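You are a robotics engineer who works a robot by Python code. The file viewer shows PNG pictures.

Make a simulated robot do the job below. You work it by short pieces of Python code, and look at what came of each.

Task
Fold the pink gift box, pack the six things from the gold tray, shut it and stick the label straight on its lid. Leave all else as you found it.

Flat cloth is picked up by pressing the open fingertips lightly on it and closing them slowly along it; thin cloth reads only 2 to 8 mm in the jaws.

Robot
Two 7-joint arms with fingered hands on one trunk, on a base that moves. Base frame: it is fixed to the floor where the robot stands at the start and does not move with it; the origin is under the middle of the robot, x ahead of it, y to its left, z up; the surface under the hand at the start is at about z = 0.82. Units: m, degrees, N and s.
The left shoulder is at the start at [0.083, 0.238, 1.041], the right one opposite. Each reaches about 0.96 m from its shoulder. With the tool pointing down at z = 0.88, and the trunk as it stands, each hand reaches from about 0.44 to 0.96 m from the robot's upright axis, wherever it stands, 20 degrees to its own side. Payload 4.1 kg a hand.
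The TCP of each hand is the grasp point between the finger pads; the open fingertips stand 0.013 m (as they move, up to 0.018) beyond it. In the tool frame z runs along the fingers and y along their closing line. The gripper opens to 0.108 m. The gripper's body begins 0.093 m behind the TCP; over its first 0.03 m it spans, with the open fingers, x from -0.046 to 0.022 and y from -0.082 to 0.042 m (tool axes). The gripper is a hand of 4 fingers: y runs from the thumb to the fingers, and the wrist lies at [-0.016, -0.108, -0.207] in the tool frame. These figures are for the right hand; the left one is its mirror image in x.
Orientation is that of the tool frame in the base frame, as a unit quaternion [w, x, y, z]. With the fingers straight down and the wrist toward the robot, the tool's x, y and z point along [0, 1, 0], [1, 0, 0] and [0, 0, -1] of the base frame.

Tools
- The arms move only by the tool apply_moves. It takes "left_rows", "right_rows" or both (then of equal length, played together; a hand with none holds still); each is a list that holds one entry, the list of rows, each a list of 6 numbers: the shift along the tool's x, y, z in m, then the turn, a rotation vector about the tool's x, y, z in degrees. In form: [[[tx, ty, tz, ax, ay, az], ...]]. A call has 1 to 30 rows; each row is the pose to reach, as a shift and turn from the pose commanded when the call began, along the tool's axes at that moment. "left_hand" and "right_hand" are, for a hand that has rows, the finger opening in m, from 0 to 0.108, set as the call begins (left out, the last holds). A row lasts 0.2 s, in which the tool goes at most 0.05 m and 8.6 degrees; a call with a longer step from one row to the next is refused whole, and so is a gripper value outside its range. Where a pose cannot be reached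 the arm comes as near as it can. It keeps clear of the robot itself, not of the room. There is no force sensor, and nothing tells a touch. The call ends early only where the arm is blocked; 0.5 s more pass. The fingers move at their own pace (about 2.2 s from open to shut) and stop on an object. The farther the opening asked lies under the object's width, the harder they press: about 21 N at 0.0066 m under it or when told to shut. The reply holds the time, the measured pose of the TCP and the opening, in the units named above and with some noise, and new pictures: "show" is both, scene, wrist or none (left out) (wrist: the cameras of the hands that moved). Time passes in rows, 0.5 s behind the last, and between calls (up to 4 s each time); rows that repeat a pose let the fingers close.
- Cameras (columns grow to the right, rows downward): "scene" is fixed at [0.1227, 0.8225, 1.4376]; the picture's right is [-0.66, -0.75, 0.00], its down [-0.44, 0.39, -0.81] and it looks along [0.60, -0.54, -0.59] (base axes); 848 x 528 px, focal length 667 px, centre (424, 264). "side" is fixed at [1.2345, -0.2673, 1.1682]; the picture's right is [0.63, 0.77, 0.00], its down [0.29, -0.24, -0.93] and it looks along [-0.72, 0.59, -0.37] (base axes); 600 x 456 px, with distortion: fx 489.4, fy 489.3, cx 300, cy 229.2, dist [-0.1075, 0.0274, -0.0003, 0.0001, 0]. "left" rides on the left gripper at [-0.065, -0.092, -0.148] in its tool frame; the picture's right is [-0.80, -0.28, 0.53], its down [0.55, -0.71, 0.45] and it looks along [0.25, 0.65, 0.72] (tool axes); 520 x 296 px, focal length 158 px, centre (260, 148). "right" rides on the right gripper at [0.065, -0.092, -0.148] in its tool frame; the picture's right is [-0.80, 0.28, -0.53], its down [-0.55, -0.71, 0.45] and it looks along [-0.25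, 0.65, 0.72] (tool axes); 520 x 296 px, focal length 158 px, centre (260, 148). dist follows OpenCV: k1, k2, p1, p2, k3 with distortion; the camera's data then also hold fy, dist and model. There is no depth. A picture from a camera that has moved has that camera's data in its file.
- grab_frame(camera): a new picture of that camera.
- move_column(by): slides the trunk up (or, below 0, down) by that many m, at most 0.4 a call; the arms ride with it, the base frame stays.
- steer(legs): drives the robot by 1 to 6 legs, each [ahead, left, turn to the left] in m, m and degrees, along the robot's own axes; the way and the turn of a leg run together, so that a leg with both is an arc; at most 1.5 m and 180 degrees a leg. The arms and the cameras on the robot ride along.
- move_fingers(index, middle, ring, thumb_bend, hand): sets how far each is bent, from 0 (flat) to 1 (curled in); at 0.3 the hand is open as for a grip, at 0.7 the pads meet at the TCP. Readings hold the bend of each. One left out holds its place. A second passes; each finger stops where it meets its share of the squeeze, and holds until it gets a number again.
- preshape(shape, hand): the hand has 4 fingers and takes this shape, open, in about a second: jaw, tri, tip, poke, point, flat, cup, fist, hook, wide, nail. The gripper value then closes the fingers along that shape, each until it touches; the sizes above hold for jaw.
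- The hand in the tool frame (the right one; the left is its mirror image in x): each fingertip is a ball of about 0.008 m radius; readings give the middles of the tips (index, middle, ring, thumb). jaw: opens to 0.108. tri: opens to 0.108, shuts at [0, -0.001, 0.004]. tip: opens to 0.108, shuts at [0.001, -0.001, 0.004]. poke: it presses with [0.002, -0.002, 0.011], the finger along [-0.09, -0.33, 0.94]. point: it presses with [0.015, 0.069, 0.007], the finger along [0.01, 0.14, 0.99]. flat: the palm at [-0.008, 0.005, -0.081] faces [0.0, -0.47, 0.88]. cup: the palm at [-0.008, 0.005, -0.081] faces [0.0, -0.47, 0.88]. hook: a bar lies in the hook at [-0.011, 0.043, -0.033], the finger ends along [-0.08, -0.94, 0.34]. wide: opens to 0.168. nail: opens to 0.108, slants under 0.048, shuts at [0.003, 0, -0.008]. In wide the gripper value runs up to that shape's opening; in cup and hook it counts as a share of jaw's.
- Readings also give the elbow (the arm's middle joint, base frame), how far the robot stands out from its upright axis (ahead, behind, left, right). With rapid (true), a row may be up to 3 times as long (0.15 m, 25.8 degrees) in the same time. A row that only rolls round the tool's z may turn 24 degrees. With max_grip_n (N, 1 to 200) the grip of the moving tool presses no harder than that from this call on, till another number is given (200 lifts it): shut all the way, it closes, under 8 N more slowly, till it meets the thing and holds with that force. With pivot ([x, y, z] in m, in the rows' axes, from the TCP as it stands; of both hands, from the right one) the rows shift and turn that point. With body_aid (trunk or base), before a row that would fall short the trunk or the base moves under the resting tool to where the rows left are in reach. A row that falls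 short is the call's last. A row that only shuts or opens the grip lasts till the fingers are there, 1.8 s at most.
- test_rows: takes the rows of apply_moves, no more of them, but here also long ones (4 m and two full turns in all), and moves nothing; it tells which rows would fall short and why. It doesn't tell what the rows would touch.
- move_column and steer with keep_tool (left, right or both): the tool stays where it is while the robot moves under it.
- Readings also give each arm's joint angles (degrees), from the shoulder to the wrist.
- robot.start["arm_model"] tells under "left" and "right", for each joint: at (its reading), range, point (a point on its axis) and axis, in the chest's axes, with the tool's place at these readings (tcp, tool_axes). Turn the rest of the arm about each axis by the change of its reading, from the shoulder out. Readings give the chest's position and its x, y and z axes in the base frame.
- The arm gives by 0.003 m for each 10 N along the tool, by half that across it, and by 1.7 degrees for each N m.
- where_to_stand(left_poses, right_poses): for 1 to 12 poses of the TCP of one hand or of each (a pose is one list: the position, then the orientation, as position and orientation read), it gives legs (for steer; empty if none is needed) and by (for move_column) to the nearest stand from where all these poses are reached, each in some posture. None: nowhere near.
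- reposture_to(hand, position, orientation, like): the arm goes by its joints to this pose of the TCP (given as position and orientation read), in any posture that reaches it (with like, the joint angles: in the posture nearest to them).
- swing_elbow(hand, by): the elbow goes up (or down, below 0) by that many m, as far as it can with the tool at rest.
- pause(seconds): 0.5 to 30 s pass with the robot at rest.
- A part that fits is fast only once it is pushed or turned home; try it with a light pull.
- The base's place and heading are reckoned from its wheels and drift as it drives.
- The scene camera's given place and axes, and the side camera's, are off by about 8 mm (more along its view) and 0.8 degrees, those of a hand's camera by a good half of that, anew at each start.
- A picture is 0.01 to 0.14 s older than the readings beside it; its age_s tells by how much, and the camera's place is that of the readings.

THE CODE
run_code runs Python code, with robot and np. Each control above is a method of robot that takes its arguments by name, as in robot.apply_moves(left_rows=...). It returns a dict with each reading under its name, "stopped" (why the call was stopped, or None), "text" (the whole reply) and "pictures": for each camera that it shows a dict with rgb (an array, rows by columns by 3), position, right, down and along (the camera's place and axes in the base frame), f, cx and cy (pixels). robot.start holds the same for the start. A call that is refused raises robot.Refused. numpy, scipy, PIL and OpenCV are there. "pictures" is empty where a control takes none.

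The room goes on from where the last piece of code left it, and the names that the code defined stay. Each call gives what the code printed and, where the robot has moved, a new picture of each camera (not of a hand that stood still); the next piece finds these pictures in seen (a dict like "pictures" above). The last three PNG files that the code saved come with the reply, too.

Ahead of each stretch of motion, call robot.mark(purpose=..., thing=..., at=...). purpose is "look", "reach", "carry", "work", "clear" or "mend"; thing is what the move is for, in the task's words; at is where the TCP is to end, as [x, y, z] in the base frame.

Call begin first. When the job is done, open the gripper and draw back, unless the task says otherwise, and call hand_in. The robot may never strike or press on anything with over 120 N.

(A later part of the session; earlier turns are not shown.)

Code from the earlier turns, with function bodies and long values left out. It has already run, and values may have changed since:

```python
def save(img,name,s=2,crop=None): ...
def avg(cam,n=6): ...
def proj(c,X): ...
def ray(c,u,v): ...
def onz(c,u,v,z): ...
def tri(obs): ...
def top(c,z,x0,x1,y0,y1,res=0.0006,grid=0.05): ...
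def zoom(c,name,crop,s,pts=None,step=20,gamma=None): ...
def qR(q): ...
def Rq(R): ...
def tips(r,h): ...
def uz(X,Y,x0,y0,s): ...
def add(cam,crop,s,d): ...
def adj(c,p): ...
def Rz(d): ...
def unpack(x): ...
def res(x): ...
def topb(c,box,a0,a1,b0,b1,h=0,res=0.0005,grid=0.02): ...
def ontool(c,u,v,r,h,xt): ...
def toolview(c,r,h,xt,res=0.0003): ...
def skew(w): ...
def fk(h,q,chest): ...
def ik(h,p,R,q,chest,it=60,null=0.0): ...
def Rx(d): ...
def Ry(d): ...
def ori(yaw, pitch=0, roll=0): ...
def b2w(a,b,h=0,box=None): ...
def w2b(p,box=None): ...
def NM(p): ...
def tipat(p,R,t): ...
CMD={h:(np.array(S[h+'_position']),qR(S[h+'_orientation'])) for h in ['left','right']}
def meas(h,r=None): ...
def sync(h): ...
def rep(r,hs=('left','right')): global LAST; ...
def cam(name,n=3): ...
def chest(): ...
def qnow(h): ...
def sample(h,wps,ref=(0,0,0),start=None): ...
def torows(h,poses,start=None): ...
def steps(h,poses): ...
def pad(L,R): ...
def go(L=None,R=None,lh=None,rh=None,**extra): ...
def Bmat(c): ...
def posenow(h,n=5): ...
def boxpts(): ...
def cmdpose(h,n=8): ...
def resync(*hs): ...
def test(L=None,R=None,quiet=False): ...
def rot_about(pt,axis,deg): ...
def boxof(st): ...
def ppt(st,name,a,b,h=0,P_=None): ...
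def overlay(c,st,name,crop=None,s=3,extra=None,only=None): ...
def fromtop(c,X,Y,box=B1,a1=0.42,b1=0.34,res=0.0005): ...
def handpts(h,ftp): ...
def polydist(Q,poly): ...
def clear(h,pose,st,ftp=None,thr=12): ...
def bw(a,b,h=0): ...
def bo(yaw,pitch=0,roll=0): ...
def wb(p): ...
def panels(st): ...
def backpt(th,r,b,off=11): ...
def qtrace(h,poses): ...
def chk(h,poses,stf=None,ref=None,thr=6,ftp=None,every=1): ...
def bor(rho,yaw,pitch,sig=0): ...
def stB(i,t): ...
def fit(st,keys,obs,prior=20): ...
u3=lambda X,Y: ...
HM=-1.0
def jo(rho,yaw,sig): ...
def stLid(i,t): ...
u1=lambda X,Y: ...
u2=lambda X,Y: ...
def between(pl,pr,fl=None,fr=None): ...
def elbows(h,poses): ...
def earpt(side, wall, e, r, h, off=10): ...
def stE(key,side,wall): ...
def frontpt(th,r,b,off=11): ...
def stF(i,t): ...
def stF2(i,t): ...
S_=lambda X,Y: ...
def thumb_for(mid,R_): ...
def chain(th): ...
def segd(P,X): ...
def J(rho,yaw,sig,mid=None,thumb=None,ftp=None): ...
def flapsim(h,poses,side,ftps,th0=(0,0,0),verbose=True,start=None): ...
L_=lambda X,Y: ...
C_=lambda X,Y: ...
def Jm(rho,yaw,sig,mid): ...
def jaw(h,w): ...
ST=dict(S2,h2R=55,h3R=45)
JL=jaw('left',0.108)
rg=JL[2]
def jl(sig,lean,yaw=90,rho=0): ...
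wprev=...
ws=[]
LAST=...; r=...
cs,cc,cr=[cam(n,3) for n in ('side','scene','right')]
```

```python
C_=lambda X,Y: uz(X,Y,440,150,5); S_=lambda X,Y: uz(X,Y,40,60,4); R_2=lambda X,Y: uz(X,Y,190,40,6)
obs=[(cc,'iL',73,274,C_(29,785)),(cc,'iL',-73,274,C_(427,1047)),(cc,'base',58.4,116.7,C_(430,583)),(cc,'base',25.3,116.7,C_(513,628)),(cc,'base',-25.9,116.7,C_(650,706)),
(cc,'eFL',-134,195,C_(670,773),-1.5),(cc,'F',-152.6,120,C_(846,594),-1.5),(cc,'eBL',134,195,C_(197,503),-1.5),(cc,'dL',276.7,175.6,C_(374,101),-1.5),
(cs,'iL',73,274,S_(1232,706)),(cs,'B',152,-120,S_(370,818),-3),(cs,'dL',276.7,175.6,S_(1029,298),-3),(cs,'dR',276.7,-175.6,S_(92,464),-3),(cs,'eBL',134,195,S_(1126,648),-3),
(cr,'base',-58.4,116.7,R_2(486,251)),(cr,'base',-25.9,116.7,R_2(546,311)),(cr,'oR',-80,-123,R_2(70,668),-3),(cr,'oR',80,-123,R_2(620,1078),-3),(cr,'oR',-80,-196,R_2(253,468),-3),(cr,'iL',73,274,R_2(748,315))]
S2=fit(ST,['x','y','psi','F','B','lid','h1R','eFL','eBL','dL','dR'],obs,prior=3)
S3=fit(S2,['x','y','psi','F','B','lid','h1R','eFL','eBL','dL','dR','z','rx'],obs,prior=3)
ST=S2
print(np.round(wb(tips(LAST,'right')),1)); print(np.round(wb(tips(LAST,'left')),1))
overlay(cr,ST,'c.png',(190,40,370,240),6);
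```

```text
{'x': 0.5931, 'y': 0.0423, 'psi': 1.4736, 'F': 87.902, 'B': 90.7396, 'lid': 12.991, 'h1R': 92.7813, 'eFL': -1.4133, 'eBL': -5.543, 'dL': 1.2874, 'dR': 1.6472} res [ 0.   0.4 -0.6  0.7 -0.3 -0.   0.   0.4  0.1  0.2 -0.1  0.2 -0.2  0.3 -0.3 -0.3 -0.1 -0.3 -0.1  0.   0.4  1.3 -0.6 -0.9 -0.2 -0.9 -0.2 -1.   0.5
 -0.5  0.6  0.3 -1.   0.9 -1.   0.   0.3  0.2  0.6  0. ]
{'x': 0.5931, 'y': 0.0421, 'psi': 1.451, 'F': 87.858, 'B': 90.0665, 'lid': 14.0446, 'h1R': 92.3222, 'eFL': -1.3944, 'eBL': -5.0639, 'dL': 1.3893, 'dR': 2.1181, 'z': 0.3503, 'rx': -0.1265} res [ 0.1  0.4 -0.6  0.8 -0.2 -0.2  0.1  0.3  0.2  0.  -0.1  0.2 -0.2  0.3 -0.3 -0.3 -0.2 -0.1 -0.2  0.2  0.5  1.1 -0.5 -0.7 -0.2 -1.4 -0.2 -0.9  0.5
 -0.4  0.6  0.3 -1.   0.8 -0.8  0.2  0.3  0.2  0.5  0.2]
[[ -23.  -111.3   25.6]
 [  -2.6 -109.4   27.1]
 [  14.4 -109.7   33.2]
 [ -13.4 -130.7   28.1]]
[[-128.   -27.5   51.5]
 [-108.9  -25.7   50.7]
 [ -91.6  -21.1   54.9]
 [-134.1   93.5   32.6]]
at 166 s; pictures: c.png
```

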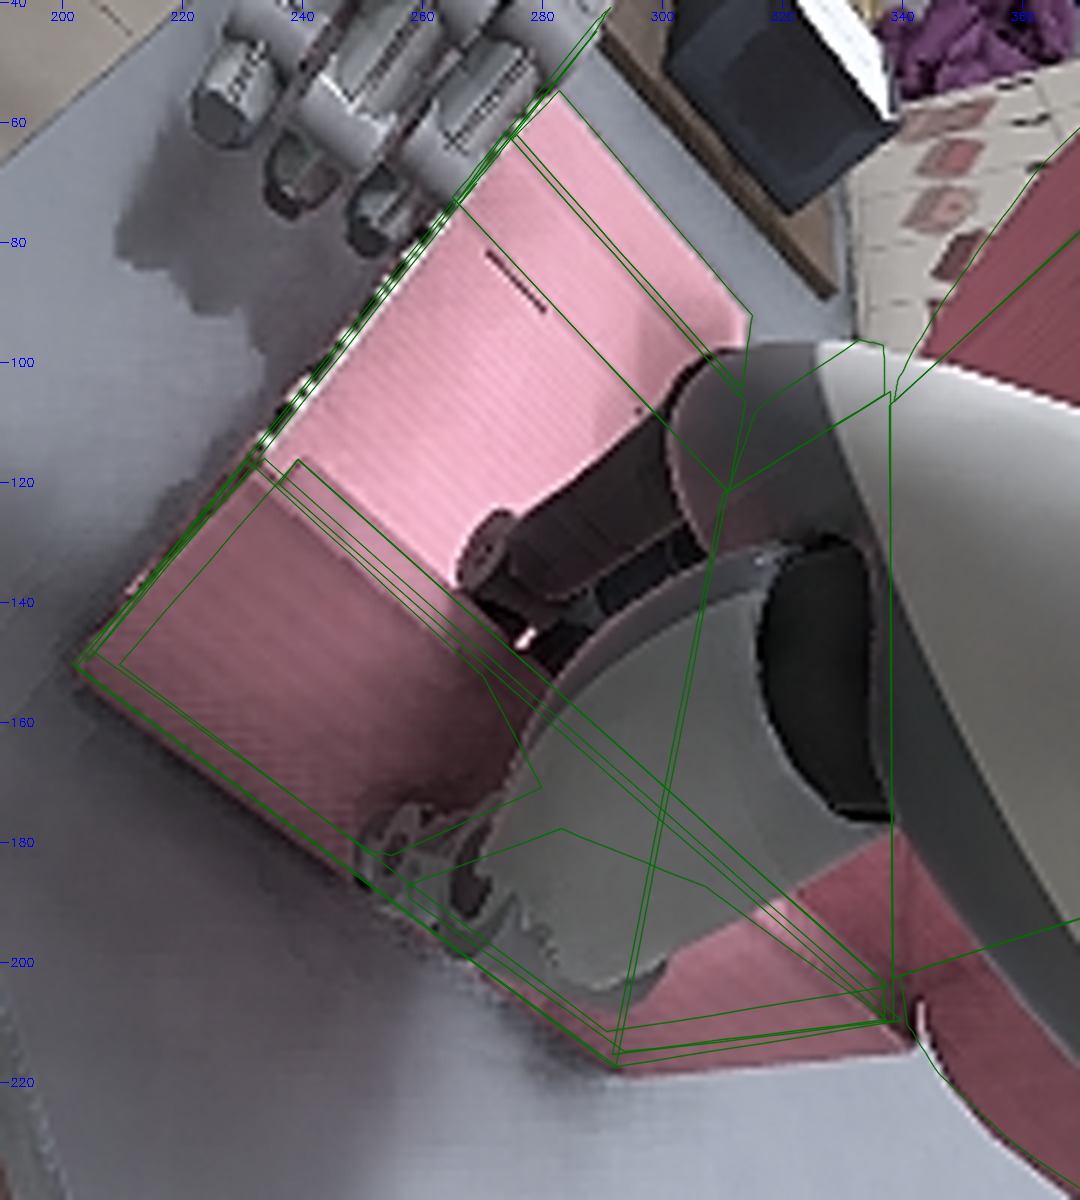

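```python
ST.update(h1R=91,B=90,lid=14)
def lidpt(lam,r,b,off=10):
    t=np.radians(lam); return bw(79-r*np.sin(t)-off*np.cos(t),b,72+r*np.cos(t)-off*np.sin(t))
def stLid(ftp):
    def f(ps):
        T=wb(ps[0]+ftp@ps[1].T); d=np.stack([79-T[:,0],T[:,2]-72],1); n=np.linalg.norm(d,axis=1)
        lam=np.degrees(np.arctan2(d[:,0],d[:,1])-np.arcsin(np.minimum(1,9/n))); return dict(ST,lid=min(ST['lid'],lam.min()))
    return f
wps=[(bw(-92,-18,110),bo(-82,7,8),2),(bw(-30,-12,178),bo(-82,3,22),3),(lidpt(10,128,-8),bo(-82,0,28),2),(lidpt(-22,132,-8),bo(-82,0,24),2),(lidpt(-55,135,-8),bo(-82,0,14),2),(lidpt(-84,138,-8,off=13),bo(-82,0,4),3)]
P1=sample('left',wps,ref=rg)
Q=qtrace('left',P1); f=stLid(JL)
for i,ps in enumerate(P1):
    s=f(ps); print(i,round(s['lid']),np.round(wb(ps[0]+JL@ps[1].T))[[0,2,3]].astype(int).tolist(),clear('left',ps,s,JL,12),between(ps,CMD['right'],JL,None),np.round(Q[i]).astype(int))
p,R=CMD['right']; Rp=[(p-np.array([0,0,0.0035*min(1,(i+1)/3)]),R) for i in range(len(P1))]
test(P1,Rp)
```

```text
0 14 [[-127, -26, 77], [-92, -20, 84], [-131, 97, 61]] ring/F 6 69 [ 31  49 -41 138  63 -65  -4   0]
1 14 [[-127, -23, 101], [-92, -18, 110], [-127, 100, 89]]  67 [ 34  50 -41 141  62 -68  -3   0]
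2 14 [[-116, -21, 124], [-82, -16, 136], [-116, 102, 117]]  65 [ 37  50 -40 143  60 -70  -2   0]
3 14 [[-91, -19, 145], [-58, -14, 160], [-92, 105, 142]]  66 [ 41  50 -40 142  59 -72  -2   0]
4 14 [[-62, -17, 160], [-30, -12, 178], [-63, 107, 161]]  66 [ 44  50 -40 139  57 -73  -4   0]
5 14 [[-25, -14, 171], [6, -10, 190], [-27, 110, 175]]  65 [ 47  49 -41 135  57 -73  -7   0]
6 10 [[17, -12, 175], [47, -8, 196], [13, 111, 184]] ring/lid 0, ring/tuck 5 69 [ 50  48 -42 129  56 -72 -11   0]
7 -6 [[53, -12, 178], [84, -8, 198], [49, 111, 186]] ring/lid 0, ring/tuck 12 80 [ 53  47 -42 121  61 -71 -15   0]
8 -22 [[88, -12, 179], [119, -8, 198], [84, 111, 187]] middle/lid 9, ring/lid 0, ring/tuck 12 99 [ 56  45 -42 112  65 -70 -20   0]
9 -39 [[123, -13, 167], [156, -8, 183], [120, 111, 173]] middle/lid 5, ring/lid 0, ring/tuck 12 120 [ 60  42 -42 101  72 -69 -26   0]
10 -55 [[150, -13, 145], [184, -8, 158], [147, 111, 150]] index/lid 9, middle/lid 2, ring/lid 0, ring/tuck 11 137 [ 62  39 -43  90  78 -70 -32   0]
11 -65 [[164, -13, 127], [199, -8, 138], [162, 111, 131]] index/lid 4, middle/lid 0, ring/lid 0, thumb/lid 9, ring/tuck 10, thumb/dL 9 147 [ 63  36 -43  82  81 -70 -36   0]
12 -75 [[175, -13, 109], [210, -8, 118], [173, 111, 113]] index/lid 2, middle/lid 0, ring/lid 2, thumb/lid 6, ring/tuck 9, thumb/dL 6 155 [ 65  34 -44  74  84 -71 -40   0]
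13 -84 [[179, -13, 92], [215, -8, 99], [177, 111, 95]] index/lid 0, middle/lid 0, ring/lid 3, thumb/lid 3, ring/tuck 11, thumb/dL 3 159 [ 65  31 -44  68  86 -72 -43   0]
left 14 [0.041 5.   ]
right 14 [0.001 0.   ]
every row is in reach
at 166 s; pictures: scene, side
```

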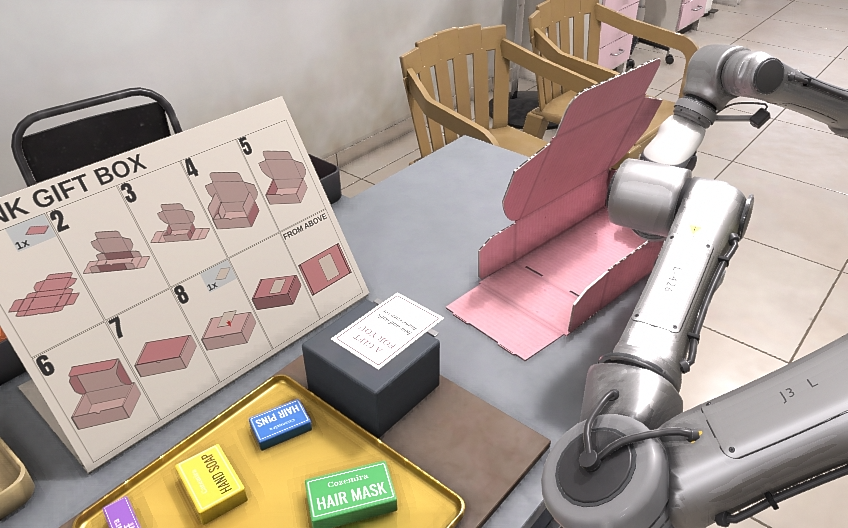

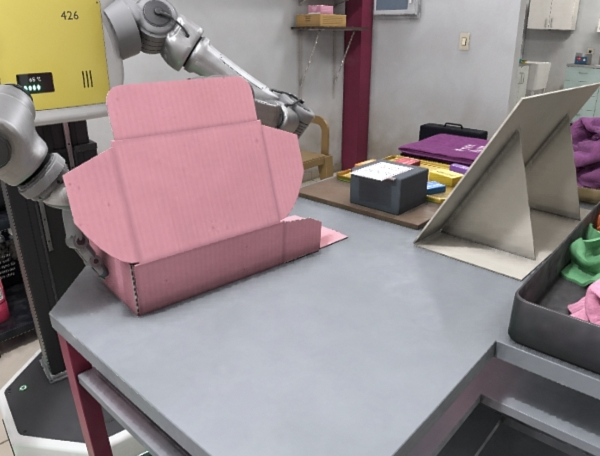

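```python
robot.mark(purpose='work',thing='lid of the pink gift box (open it back)',at=[float(v) for v in P1[9][0]])
r=go(P1[:10],Rp[:10])
cs,cc,cr,cl=[cam(n,2) for n in ('side','scene','right','left')]
S2=dict(ST,lid=-39)
overlay(cs,S2,'a.png',(40,100,400,380),4); overlay(cr,S2,'c.png',(190,40,370,240),6); overlay(cl,S2,'b.png',None,3)
```

```text
t 168.9 stopped None chest [0.0053, 0.0006, 1.188]
  left p [0.7131 0.0945 0.9981] err mm [-0.  -0.1  1.4] deg [-0.1  0.2 -0.2] w 0.1056 jaw [0.3, 0.3, 0.3, 0.31] q [59.6, 42.0, -41.5, 101.8, 71.9, -70.4, -25.7] elb [0.4058, 0.4196, 1.0852]
  right p [ 0.5839 -0.0786  0.8522] err mm [ 0.1 -0.2  2.3] deg [0.  0.1 0.2] w 0.012 jaw [0.68, 0.68, 0.7, 0.66] q [41.0, 36.6, -38.3, 110.2, 74.5, -77.2, -35.2] elb [0.3417, -0.4206, 0.9761]
at 169 s; pictures: scene, left, side, a.png, c.png, b.png
```

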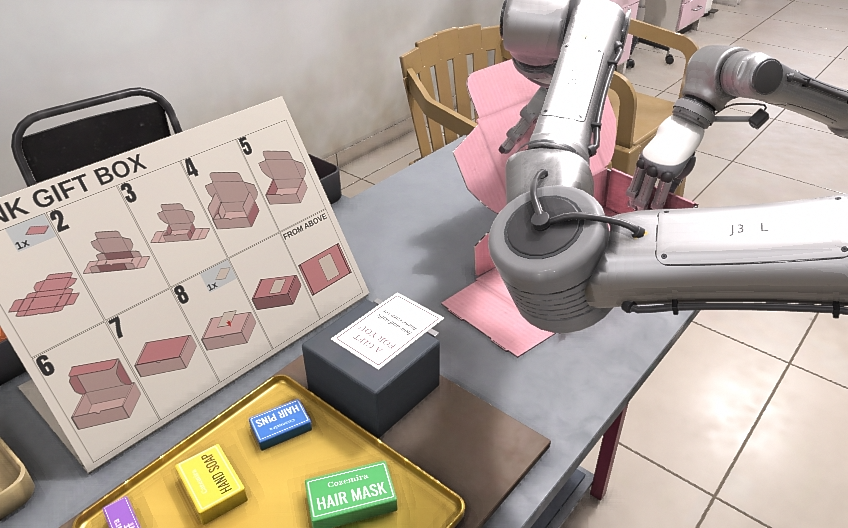

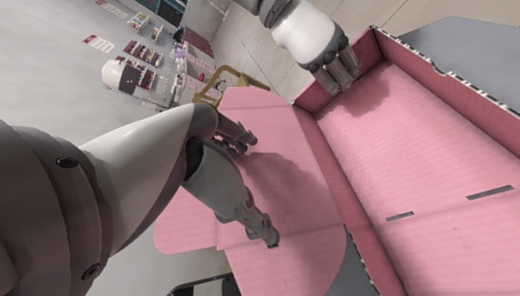

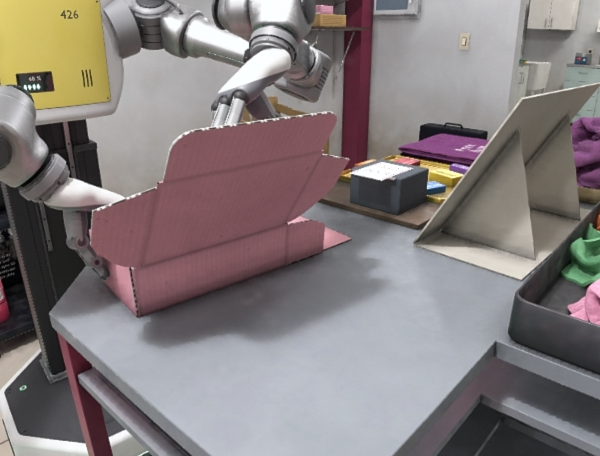

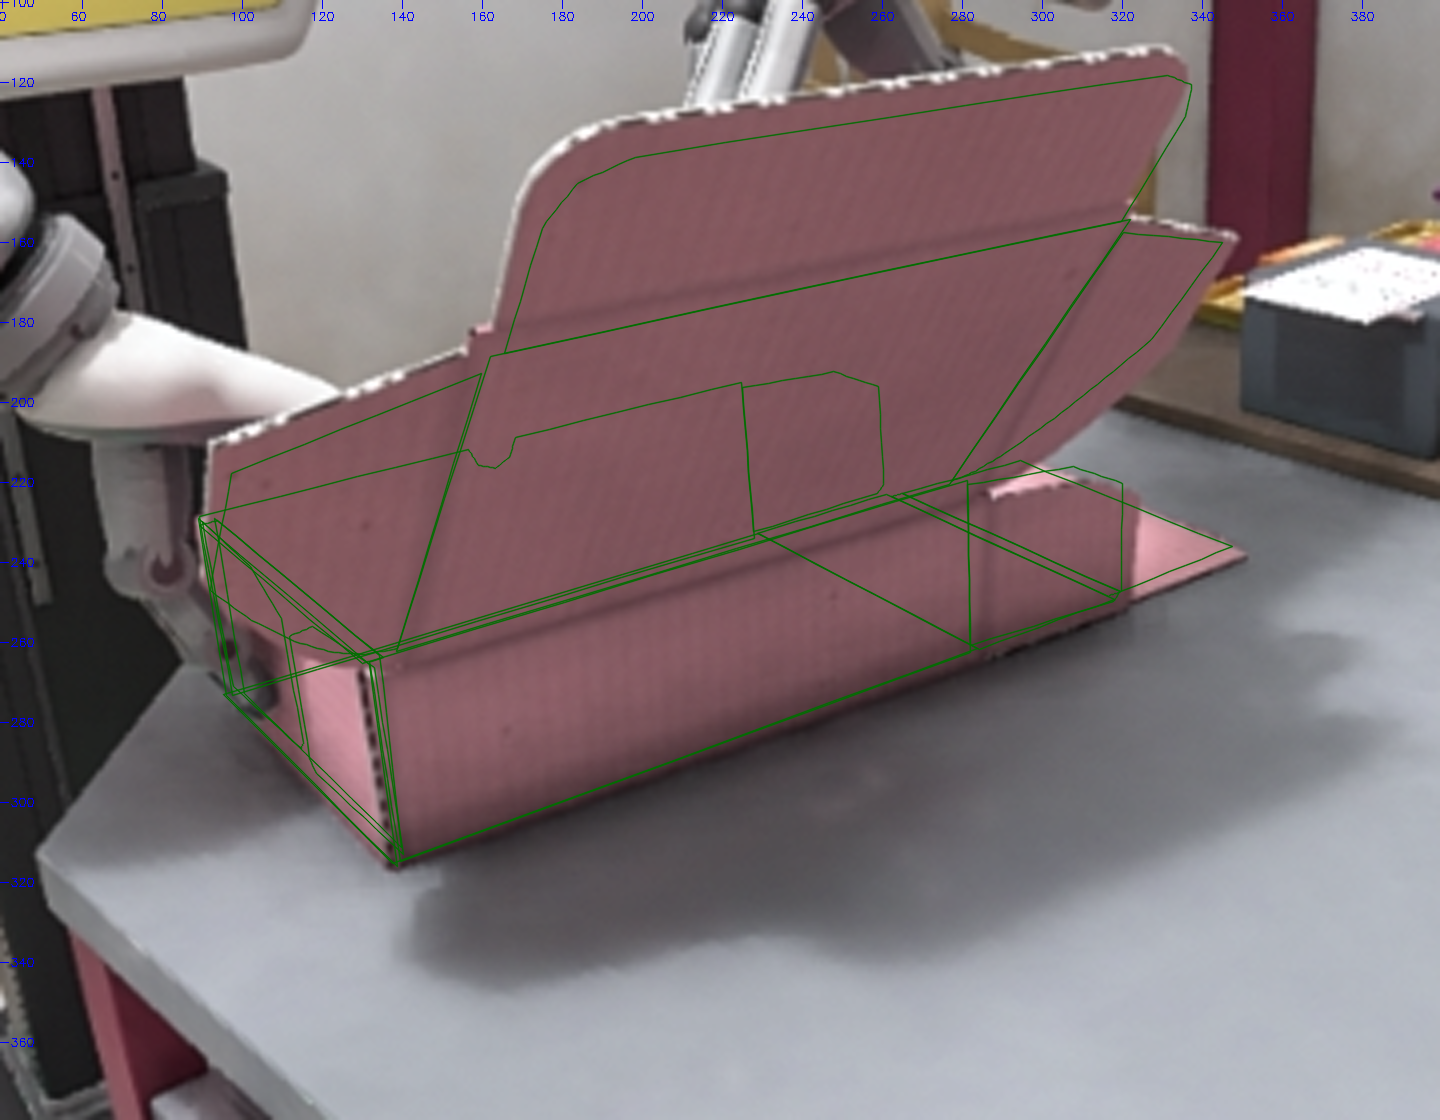

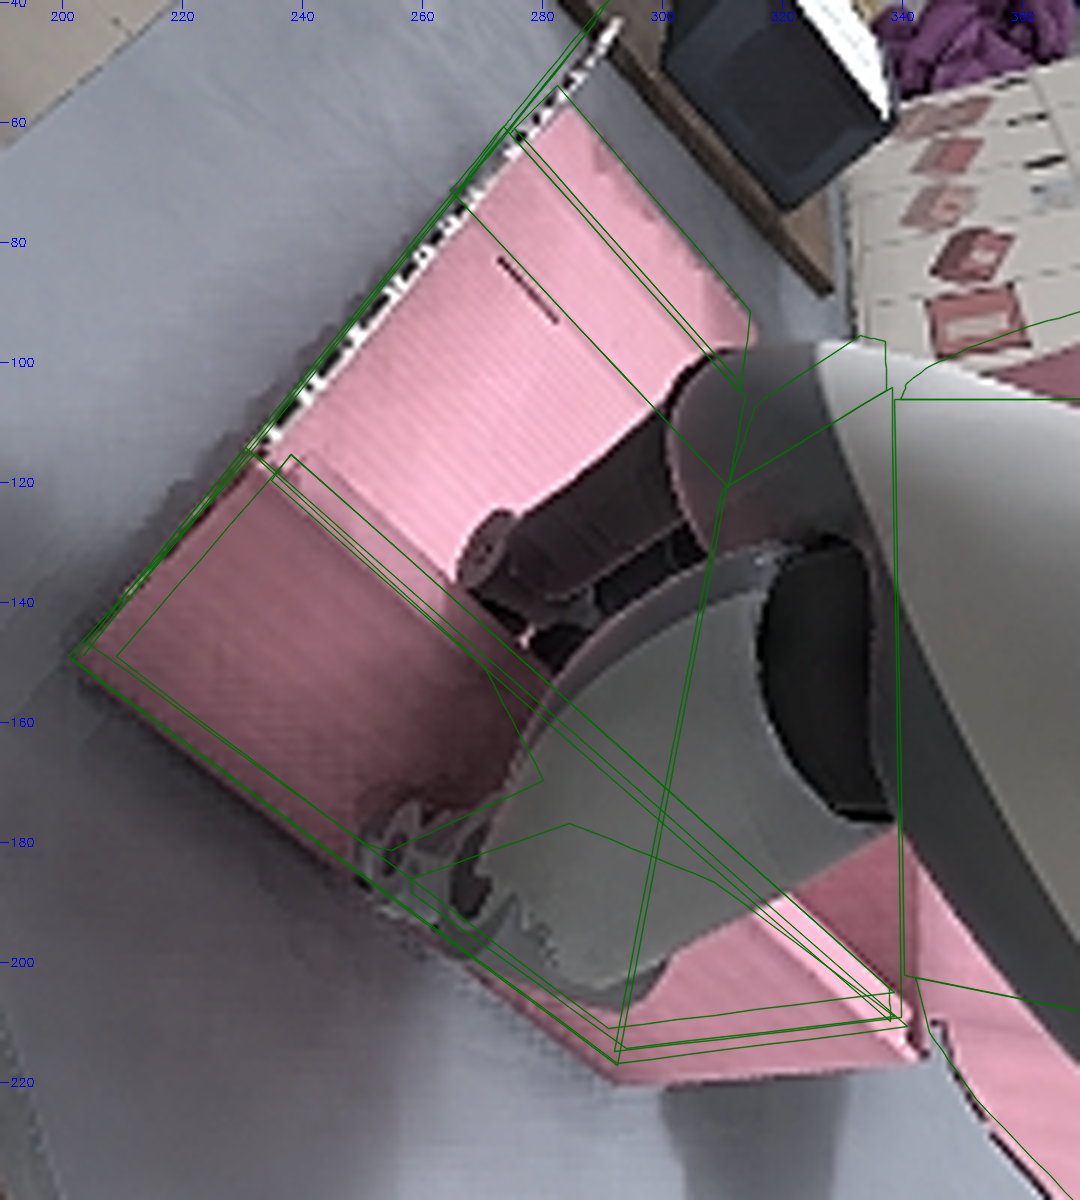

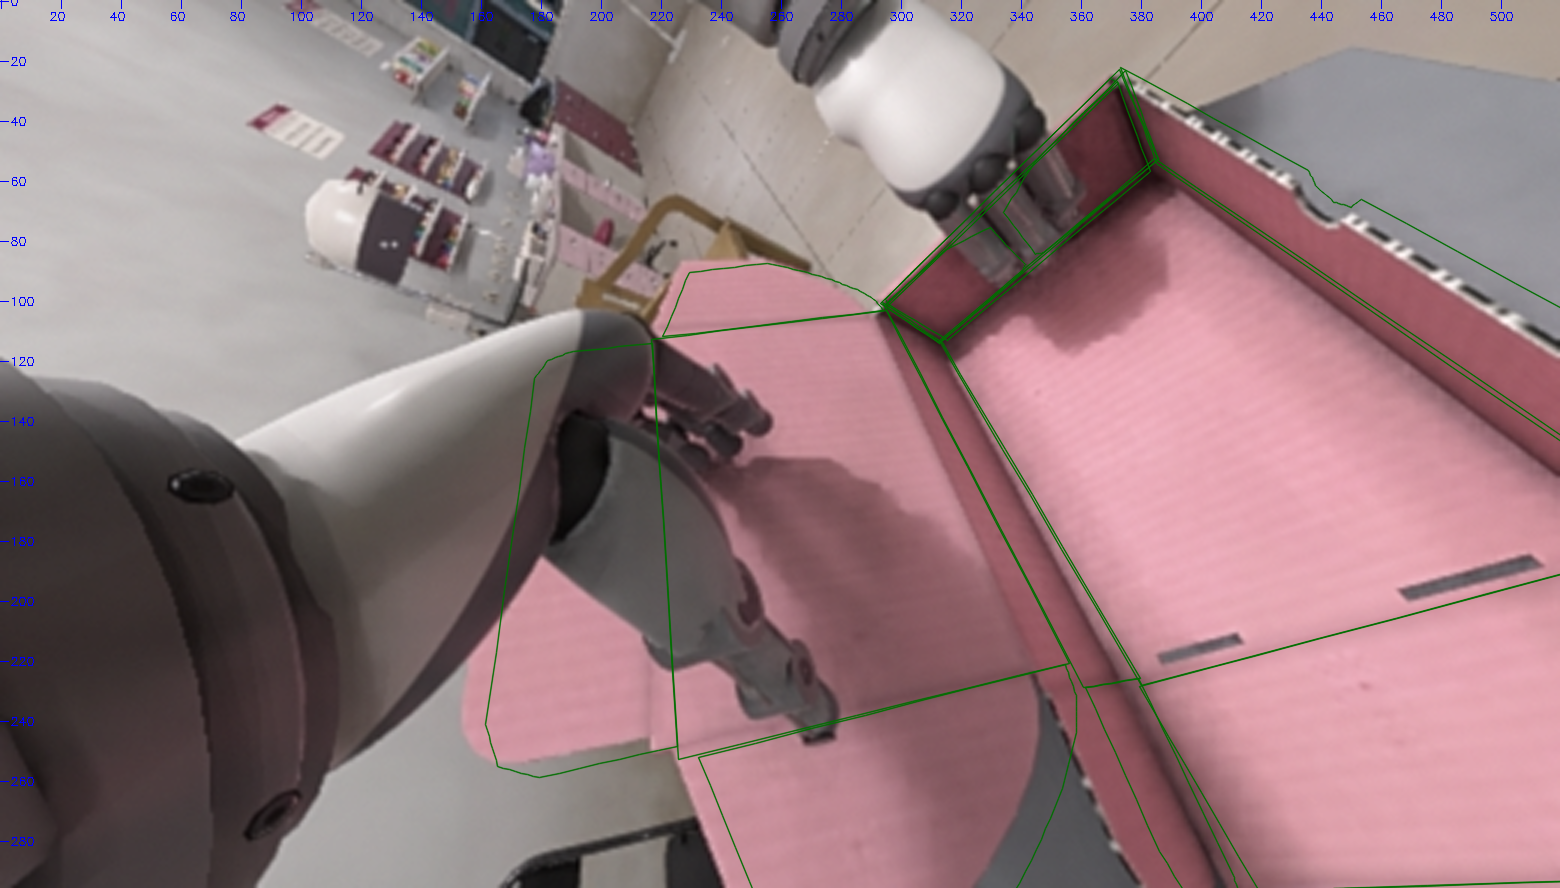

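```python
L_=lambda X,Y: uz(X,Y,0,0,3); S_=lambda X,Y: uz(X,Y,40,100,4)
obs=[(cl,'base',58.4,116.7,L_(1160,660)),(cl,'base',25.3,116.7,L_(1242,638)),(cl,'base',-25.9,116.7,L_(1402,596)),(cl,'base',-58.4,116.7,L_(1538,560)),(cl,'F',-142,0,L_(1333,226),-1.5),(cl,'B',152,120,L_(1040,682),-1.5),
(cr,'base',-58.4,116.7,R_2(498,257)),(cr,'base',-25.9,116.7,R_2(558,324)),(cr,'oR',-80,-123,R_2(73,668),-3),(cr,'oR',80,-123,R_2(620,1085),-3),(cs,'iL',73,274,S_(1246,552)),(cs,'B',152,-120,S_(365,668),-3),(cs,'dL',276.7,175.6,S_(1238,236),-3),(cs,'dR',276.7,-175.6,S_(210,442),-3)]
ST=fit(dict(ST,lid=-36),['x','y','psi','F','B','lid'],obs,prior=3)
def pclear(h,ps,ftp,st,name):
    nm,Pt,rad=handpts(h,ftp); W=ps[0]+Pt@ps[1].T; T_,poly=panels(st)[name]; Q=(w2b(W,boxof(st))-T_[:3,3])@T_[:3,:3]
    d=np.hypot(polydist(Q,poly),Q[:,2]-HM)-1.5-rad; return d.min(),nm[int(d.argmin())]
def pushsim(h,poses,ftps,st,key,panel,step=1,start=None,lim=185,thr=8,other=None):
    st=dict(st); prev=start or CMD[h]; Q=qtrace(h,poses)
    for i,ps in enumerate(poses):
        ftp=ftps[i] if isinstance(ftps,list) else ftps
        for u in np.linspace(0.2,1,5):
            pp=(prev[0]*(1-u)+ps[0]*u,ps[1])
            while pclear(h,pp,ftp,st,panel)[0]<0 and abs(st[key])<lim: st[key]+=step
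        prev=ps
        print(i,key,round(st[key]),np.round(wb(ps[0]+ftp@ps[1].T))[[0,2,3]].astype(int).tolist(),clear(h,ps,st,ftp,thr),'|',np.round(Q[i]).astype(int))
    return st
J7=jaw('left',0.07)
Pa=sample('left',[(lidpt(-57,135,-8),bo(-80,0,14),1),(lidpt(-74,138,-8,off=12),bo(-80,0,7),2)],ref=rg)
Pb=sample('left',[(bw(160,50,175),bo(-82,4,8),2),(bw(112,140,190),bo(-84,8,4),3),(bw(108,206,140),bo(-86,12,0),2),(bw(104,200,66),bo(-88,14,-3),2),(bw(98,176,44),bo(-88,14,-4),2)],ref=J7[0],start=Pa[-1])
ws=np.clip(0.108-0.049*0.2*np.arange(1,len(Pb)+1),0.07,1); f=stLid(JL)
for lam in (-8,-25):
    print('lid',lam)
    for i,(ps,w) in enumerate(zip(Pb,ws)):
        f_=jaw('left',w); print(i,np.round(wb(ps[0]+f_@ps[1].T))[[0,2,3]].astype(int).tolist(),clear('left',ps,dict(ST,lid=lam),f_,10))
print(Pb[-3][0]+J7@Pb[-3][1].T)
```

```text
{'x': 0.5979, 'y': 0.0425, 'psi': -0.33, 'F': 88.4293, 'B': 85.9508, 'lid': -29.0031} res [-1.  -0.2 -0.7  0.2  0.6  0.4  0.5  1.  -2.3 -3.8  1.1  2.8  1.2  0.   1.1 -0.3 -0.2 -1.4 -0.7  0.2  1.   1.1  2.1  1.5 -2.4 -0.9 -1.4  2.6]
lid -8
0 [[169, 12, 152], [204, 18, 162], [166, 126, 152]] palm/tuck -3, thumb/tuck 9
1 [[161, 41, 176], [196, 46, 185], [161, 145, 172]] index/tuck 5, palm/tuck -6
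2 [[146, 74, 183], [181, 79, 192], [147, 168, 178]] index/tuck -10, palm/tuck -14
3 [[124, 108, 188], [160, 113, 196], [128, 194, 181]] index/lid -6, index/tuck -10, middle/tuck 1, palm/tuck 8, index/dL -2
4 [[112, 140, 190], [148, 144, 197], [116, 226, 181]] index/dL -9, middle/dL 7
5 [[110, 181, 172], [146, 185, 178], [115, 266, 160]] index/dL -4, middle/dL 9
6 [[108, 206, 140], [144, 209, 144], [115, 290, 124]] 
7 [[106, 204, 100], [143, 207, 103], [114, 288, 82]] 
8 [[104, 200, 66], [141, 202, 68], [113, 284, 46]] 
9 [[101, 191, 51], [138, 193, 53], [110, 274, 31]] index/eBL 2
10 [[98, 176, 44], [135, 178, 46], [106, 260, 24]] index/eBL -1
lid -25
0 [[169, 12, 152], [204, 18, 162], [166, 126, 152]] index/lid -11, middle/lid 10, thumb/lid -6, index/tuck -8, middle/tuck -11, palm/tuck -16, ring/tuck 0, thumb/tuck -3, thumb/dL -8
1 [[161, 41, 176], [196, 46, 185], [161, 145, 172]] index/lid -9, middle/lid 7, index/tuck -6, middle/tuck -9, palm/tuck -11, ring/tuck -11, thumb/dL -2
2 [[146, 74, 183], [181, 79, 192], [147, 168, 178]] index/lid -9, middle/lid -6, index/tuck 7, middle/tuck -10, palm/tuck 4, ring/tuck -11, thumb/dL -6
3 [[124, 108, 188], [160, 113, 196], [128, 194, 181]] middle/lid -3, ring/lid -8, middle/tuck 8, ring/tuck -7, middle/dL -3, ring/dL -4
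4 [[112, 140, 190], [148, 144, 197], [116, 226, 181]] middle/dL 7, ring/dL -3
5 [[110, 181, 172], [146, 185, 178], [115, 266, 160]] middle/dL 2, ring/dL 0
6 [[108, 206, 140], [144, 209, 144], [115, 290, 124]] 
7 [[106, 204, 100], [143, 207, 103], [114, 288, 82]] 
8 [[104, 200, 66], [141, 202, 68], [113, 284, 46]] 
9 [[101, 191, 51], [138, 193, 53], [110, 274, 31]] index/eBL 2
10 [[98, 176, 44], [135, 178, 46], [106, 260, 24]] index/eBL -1
[[0.7031 0.2419 0.8894]
 [0.7215 0.2424 0.8882]
 [0.7397 0.2441 0.8918]
 [0.7123 0.3254 0.8696]]
at 169 s; pictures: none, as the robot has not moved
```

```python
ST.update(B=88,lid=-33)
Pa=sample('left',[(lidpt(-57,135,-8),bo(-80,0,14),1),(lidpt(-76,138,-8,off=12),bo(-80,0,7),2)],ref=rg)
Pb=sample('left',[(bw(158,25,168),bo(-82,2,16),2),(bw(78,100,178),bo(-84,6,18),3),(bw(66,192,148),bo(-86,11,10),3),(bw(122,208,92),bo(-88,14,2),2),(bw(143,198,54),bo(-88,14,-3),2),(bw(140,178,45),bo(-88,14,-4),1)],ref=rg,start=Pa[-1])
ws=np.clip(0.108-0.049*0.2*np.arange(1,len(Pb)+1),0.07,1)
for lam in (-5,-25):
    print('lid',lam)
    for i,(ps,w) in enumerate(zip(Pb,ws)):
        f_=jaw('left',w); print(i,np.round(wb(ps[0]+f_@ps[1].T))[[0,2,3]].astype(int).tolist(),clear('left',ps,dict(ST,lid=lam),f_,10))
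# ear sweep; ref = index
wps=[(bw(60,180,44),bo(-88,14,0),2),(bw(18,160,44),bo(-88,14,3),2),(bw(4,128,44),bo(-88,15,5),2),(bw(4,98,42),bo(-88,16,6),2),(bw(16,80,40),bo(-88,16,6),2)]
Pc=sample('left',wps,ref=J7[0],start=Pb[-1])
s=pushsim('left',Pc,J7,dict(ST,lid=-10),'eBL','eBL',start=Pb[-1])
print([between(p,CMD['right'],J7,None) for p in Pc]); test(Pa+Pb+Pc)
```

```text
lid -5
0 [[149, 6, 138], [183, 12, 149], [146, 120, 140]] index/lid 9, palm/lid 4, thumb/lid 9, index/tuck 9, palm/tuck -11, thumb/tuck 3, wrist/tuck 5
1 [[123, 30, 153], [157, 35, 168], [123, 134, 155]] index/lid -12, middle/lid 7, palm/lid -1, thumb/lid -2, index/tuck -8, middle/tuck -3, palm/tuck -17, thumb/tuck -5, thumb/dL -8
2 [[92, 57, 158], [125, 61, 173], [94, 152, 158]] index/lid -9, middle/lid -10, ring/lid 1, middle/tuck -2, palm/tuck -16, ring/tuck -12, thumb/dL -8
3 [[61, 87, 160], [94, 91, 175], [65, 173, 159]] middle/lid 5, ring/lid -9, ring/tuck 6
4 [[44, 115, 161], [77, 119, 176], [49, 201, 158]] ring/lid 9, ring/dL 8
5 [[37, 148, 157], [71, 152, 171], [44, 234, 151]] 
6 [[32, 184, 147], [67, 188, 160], [40, 269, 138]] 
7 [[30, 207, 134], [65, 210, 144], [39, 292, 121]] 
8 [[54, 219, 110], [90, 221, 118], [64, 303, 94]] 
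9 [[85, 224, 82], [122, 226, 87], [96, 308, 63]] 
10 [[99, 221, 62], [136, 223, 66], [109, 305, 42]] 
11 [[106, 214, 47], [142, 216, 49], [114, 297, 27]] 
12 [[102, 194, 39], [139, 196, 40], [111, 277, 19]] index/eBL 4
lid -25
0 [[149, 6, 138], [183, 12, 149], [146, 120, 140]] index/lid -10, middle/lid -9, palm/lid 9, ring/lid 10, thumb/lid -9, middle/tuck -10, palm/tuck -13, ring/tuck -9, thumb/tuck 7, thumb/dL -11
1 [[123, 30, 153], [157, 35, 168], [123, 134, 155]] index/lid -9, middle/lid -8, ring/lid -9, ring/tuck -6, thumb/dL -9
2 [[92, 57, 158], [125, 61, 173], [94, 152, 158]] middle/lid 7, ring/lid -3
3 [[61, 87, 160], [94, 91, 175], [65, 173, 159]] 
4 [[44, 115, 161], [77, 119, 176], [49, 201, 158]] 
5 [[37, 148, 157], [71, 152, 171], [44, 234, 151]] 
6 [[32, 184, 147], [67, 188, 160], [40, 269, 138]] 
7 [[30, 207, 134], [65, 210, 144], [39, 292, 121]] 
8 [[54, 219, 110], [90, 221, 118], [64, 303, 94]] 
9 [[85, 224, 82], [122, 226, 87], [96, 308, 63]] 
10 [[99, 221, 62], [136, 223, 66], [109, 305, 42]] 
11 [[106, 214, 47], [142, 216, 49], [114, 297, 27]] 
12 [[102, 194, 39], [139, 196, 40], [111, 277, 19]] index/eBL 4
0 eBL 9 [[81, 188, 42], [118, 190, 45], [90, 271, 23]] index/eBL 1 | [ 49  46 -32  68 109 -82 -70   0]
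1 eBL 29 [[60, 180, 44], [96, 182, 48], [70, 264, 25]] index/eBL 1 | [ 45  49 -31  78 108 -78 -67   0]
2 eBL 49 [[36, 171, 44], [73, 173, 49], [47, 255, 25]] index/eBL 0 | [ 41  52 -31  86 108 -74 -64   0]
3 eBL 65 [[18, 160, 44], [54, 162, 50], [29, 244, 25]] index/eBL 1, middle/eBL 6 | [ 38  53 -30  93 106 -71 -62   0]
4 eBL 78 [[8, 145, 44], [44, 147, 51], [20, 228, 25]] index/eBL 0, middle/eBL 2 | [ 36  53 -30  97 105 -68 -60   0]
5 eBL 93 [[4, 128, 44], [40, 130, 51], [16, 211, 25]] index/eBL 3, middle/eBL 1, ring/eBL 3 | [ 36  53 -31 100 103 -66 -58   0]
6 eBL 111 [[4, 112, 43], [40, 114, 51], [16, 195, 23]] middle/eBL 4, ring/eBL 0 | [ 36  52 -32 101 102 -65 -57   0]
7 eBL 128 [[4, 98, 42], [40, 100, 50], [16, 181, 21]] ring/eBL 1 | [ 36  51 -32 101 101 -64 -56   0]
8 eBL 140 [[8, 88, 41], [44, 90, 49], [20, 171, 20]] ring/eBL 0 | [ 37  50 -33 101 100 -63 -55   0]
9 eBL 154 [[16, 80, 40], [52, 82, 48], [28, 163, 19]] ring/eBL 0 | [ 38  48 -34  99  99 -63 -55   0]
[262, 247, 233, 219, 204, 187, 172, 158, 148, 142]
left 26 [0.044 5.004]
every row is in reach
at 169 s; pictures: scene, side
```

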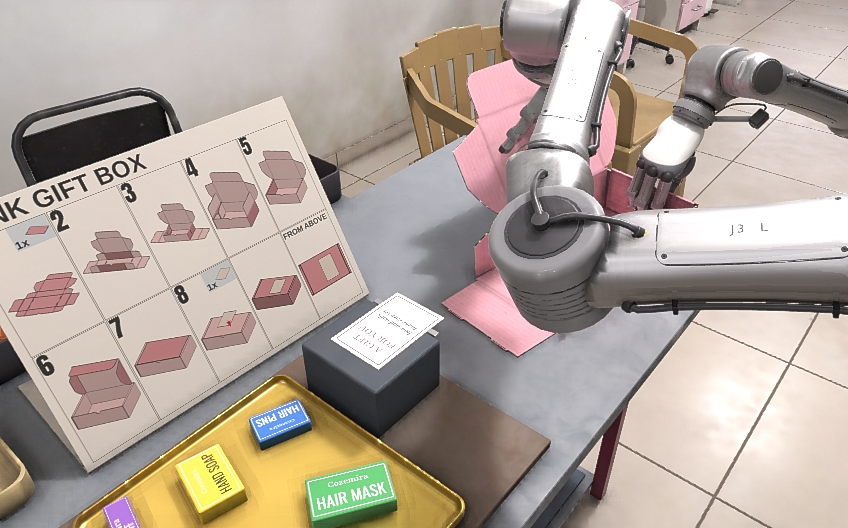

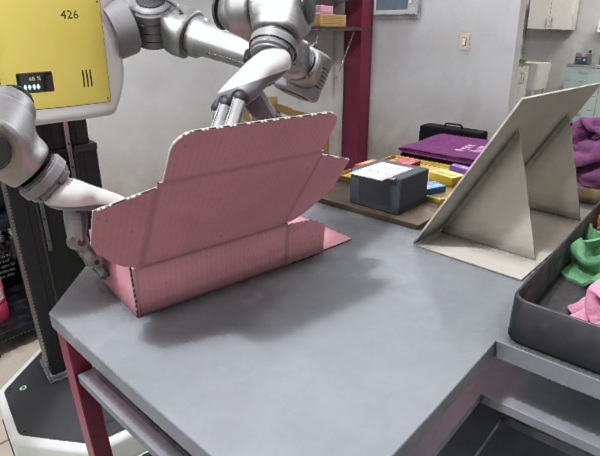

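```python
off=rg-J7[0]
def ixr(p,R_): return (p+R_@off,R_)
Pb=sample('left',[(bw(158,25,168),bo(-82,2,16),2),(bw(78,100,178),bo(-84,6,18),3),(bw(66,186,148),bo(-86,11,10),3),(*ixr(bw(86,216,88),bo(-88,14,2)),2),(*ixr(bw(108,204,52),bo(-88,14,-3)),2),(*ixr(bw(104,180,44),bo(-88,14,-4)),2)],ref=rg,start=Pa[-1])
print(np.round(elbows('left',Pa+Pb+Pc)[::3],2))
for ps in Pb[-7:]: print(clear('left',ps,dict(ST,lid=-5),J7,10),'/',clear('left',ps,dict(ST,lid=-25),J7,10))
if test(Pa+Pb):
    robot.mark(purpose='work',thing='lid of the pink gift box (open it back)',at=[float(v) for v in Pa[-1][0]])
    r=go(Pa,None); cs1=cam('side',1)
    robot.mark(purpose='reach',thing='left back ear of the pink gift box',at=[float(v) for v in Pb[-1][0]])
    r=go(Pb,None,lh=0.07)
    cs,cc,cr,cl=[cam(n,2) for n in ('side','scene','right','left')]
    S2=dict(ST,lid=-12)
    overlay(cs1,dict(ST,lid=-76),'c.png',(40,100,440,400),3); overlay(cs,S2,'a.png',(40,60,400,380),4); overlay(cl,S2,'b.png',None,3)
```

```text
[[  0.43   0.39   1.09  58.55  87.71]
 [  0.42   0.39   1.09  56.88  85.58]
 [  0.35   0.49   1.08  -1.96 109.65]
 [  0.29   0.54   1.08 -46.66 104.43]
 [  0.36   0.48   1.07   4.68  70.61]
 [  0.39   0.43   1.07  33.64  54.75]
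 [  0.34   0.48   1.04 -10.97  77.62]
 [  0.29   0.51   1.03 -50.74  96.95]
 [  0.3    0.5    1.01 -49.05 101.4 ]]
 / 
 / 
 / 
 / 
 / 
index/eBL 10 / index/eBL 10
index/eBL 7 / index/eBL 7
left 17 [0.044 5.004]
every row is in reach
t 170.0 stopped None chest [0.0053, 0.0006, 1.188]
  left p [0.7701 0.0898 0.9371] err mm [-0.1  0.5  0.5] deg [-0.2 -0.  -0. ] w 0.1053 jaw [0.3, 0.3, 0.3, 0.31] q [64.7, 32.5, -42.7, 73.7, 82.6, -71.7, -39.9] elb [0.4394, 0.3537, 1.0936]
t 173.3 stopped None chest [0.0047, 0.0001, 1.1879]
  left p [0.7107 0.2658 0.8602] err mm [ 0.9  1.3 -0.2] deg [ 0.  -0.1 -0.1] w 0.0705 jaw [0.44, 0.44, 0.44, 0.44] q [52.7, 41.8, -29.7, 59.7, 105.6, -86.0, -71.0] elb [0.3854, 0.4352, 1.0555]
at 173 s; pictures: scene, left, side, c.png, a.png, b.png
```

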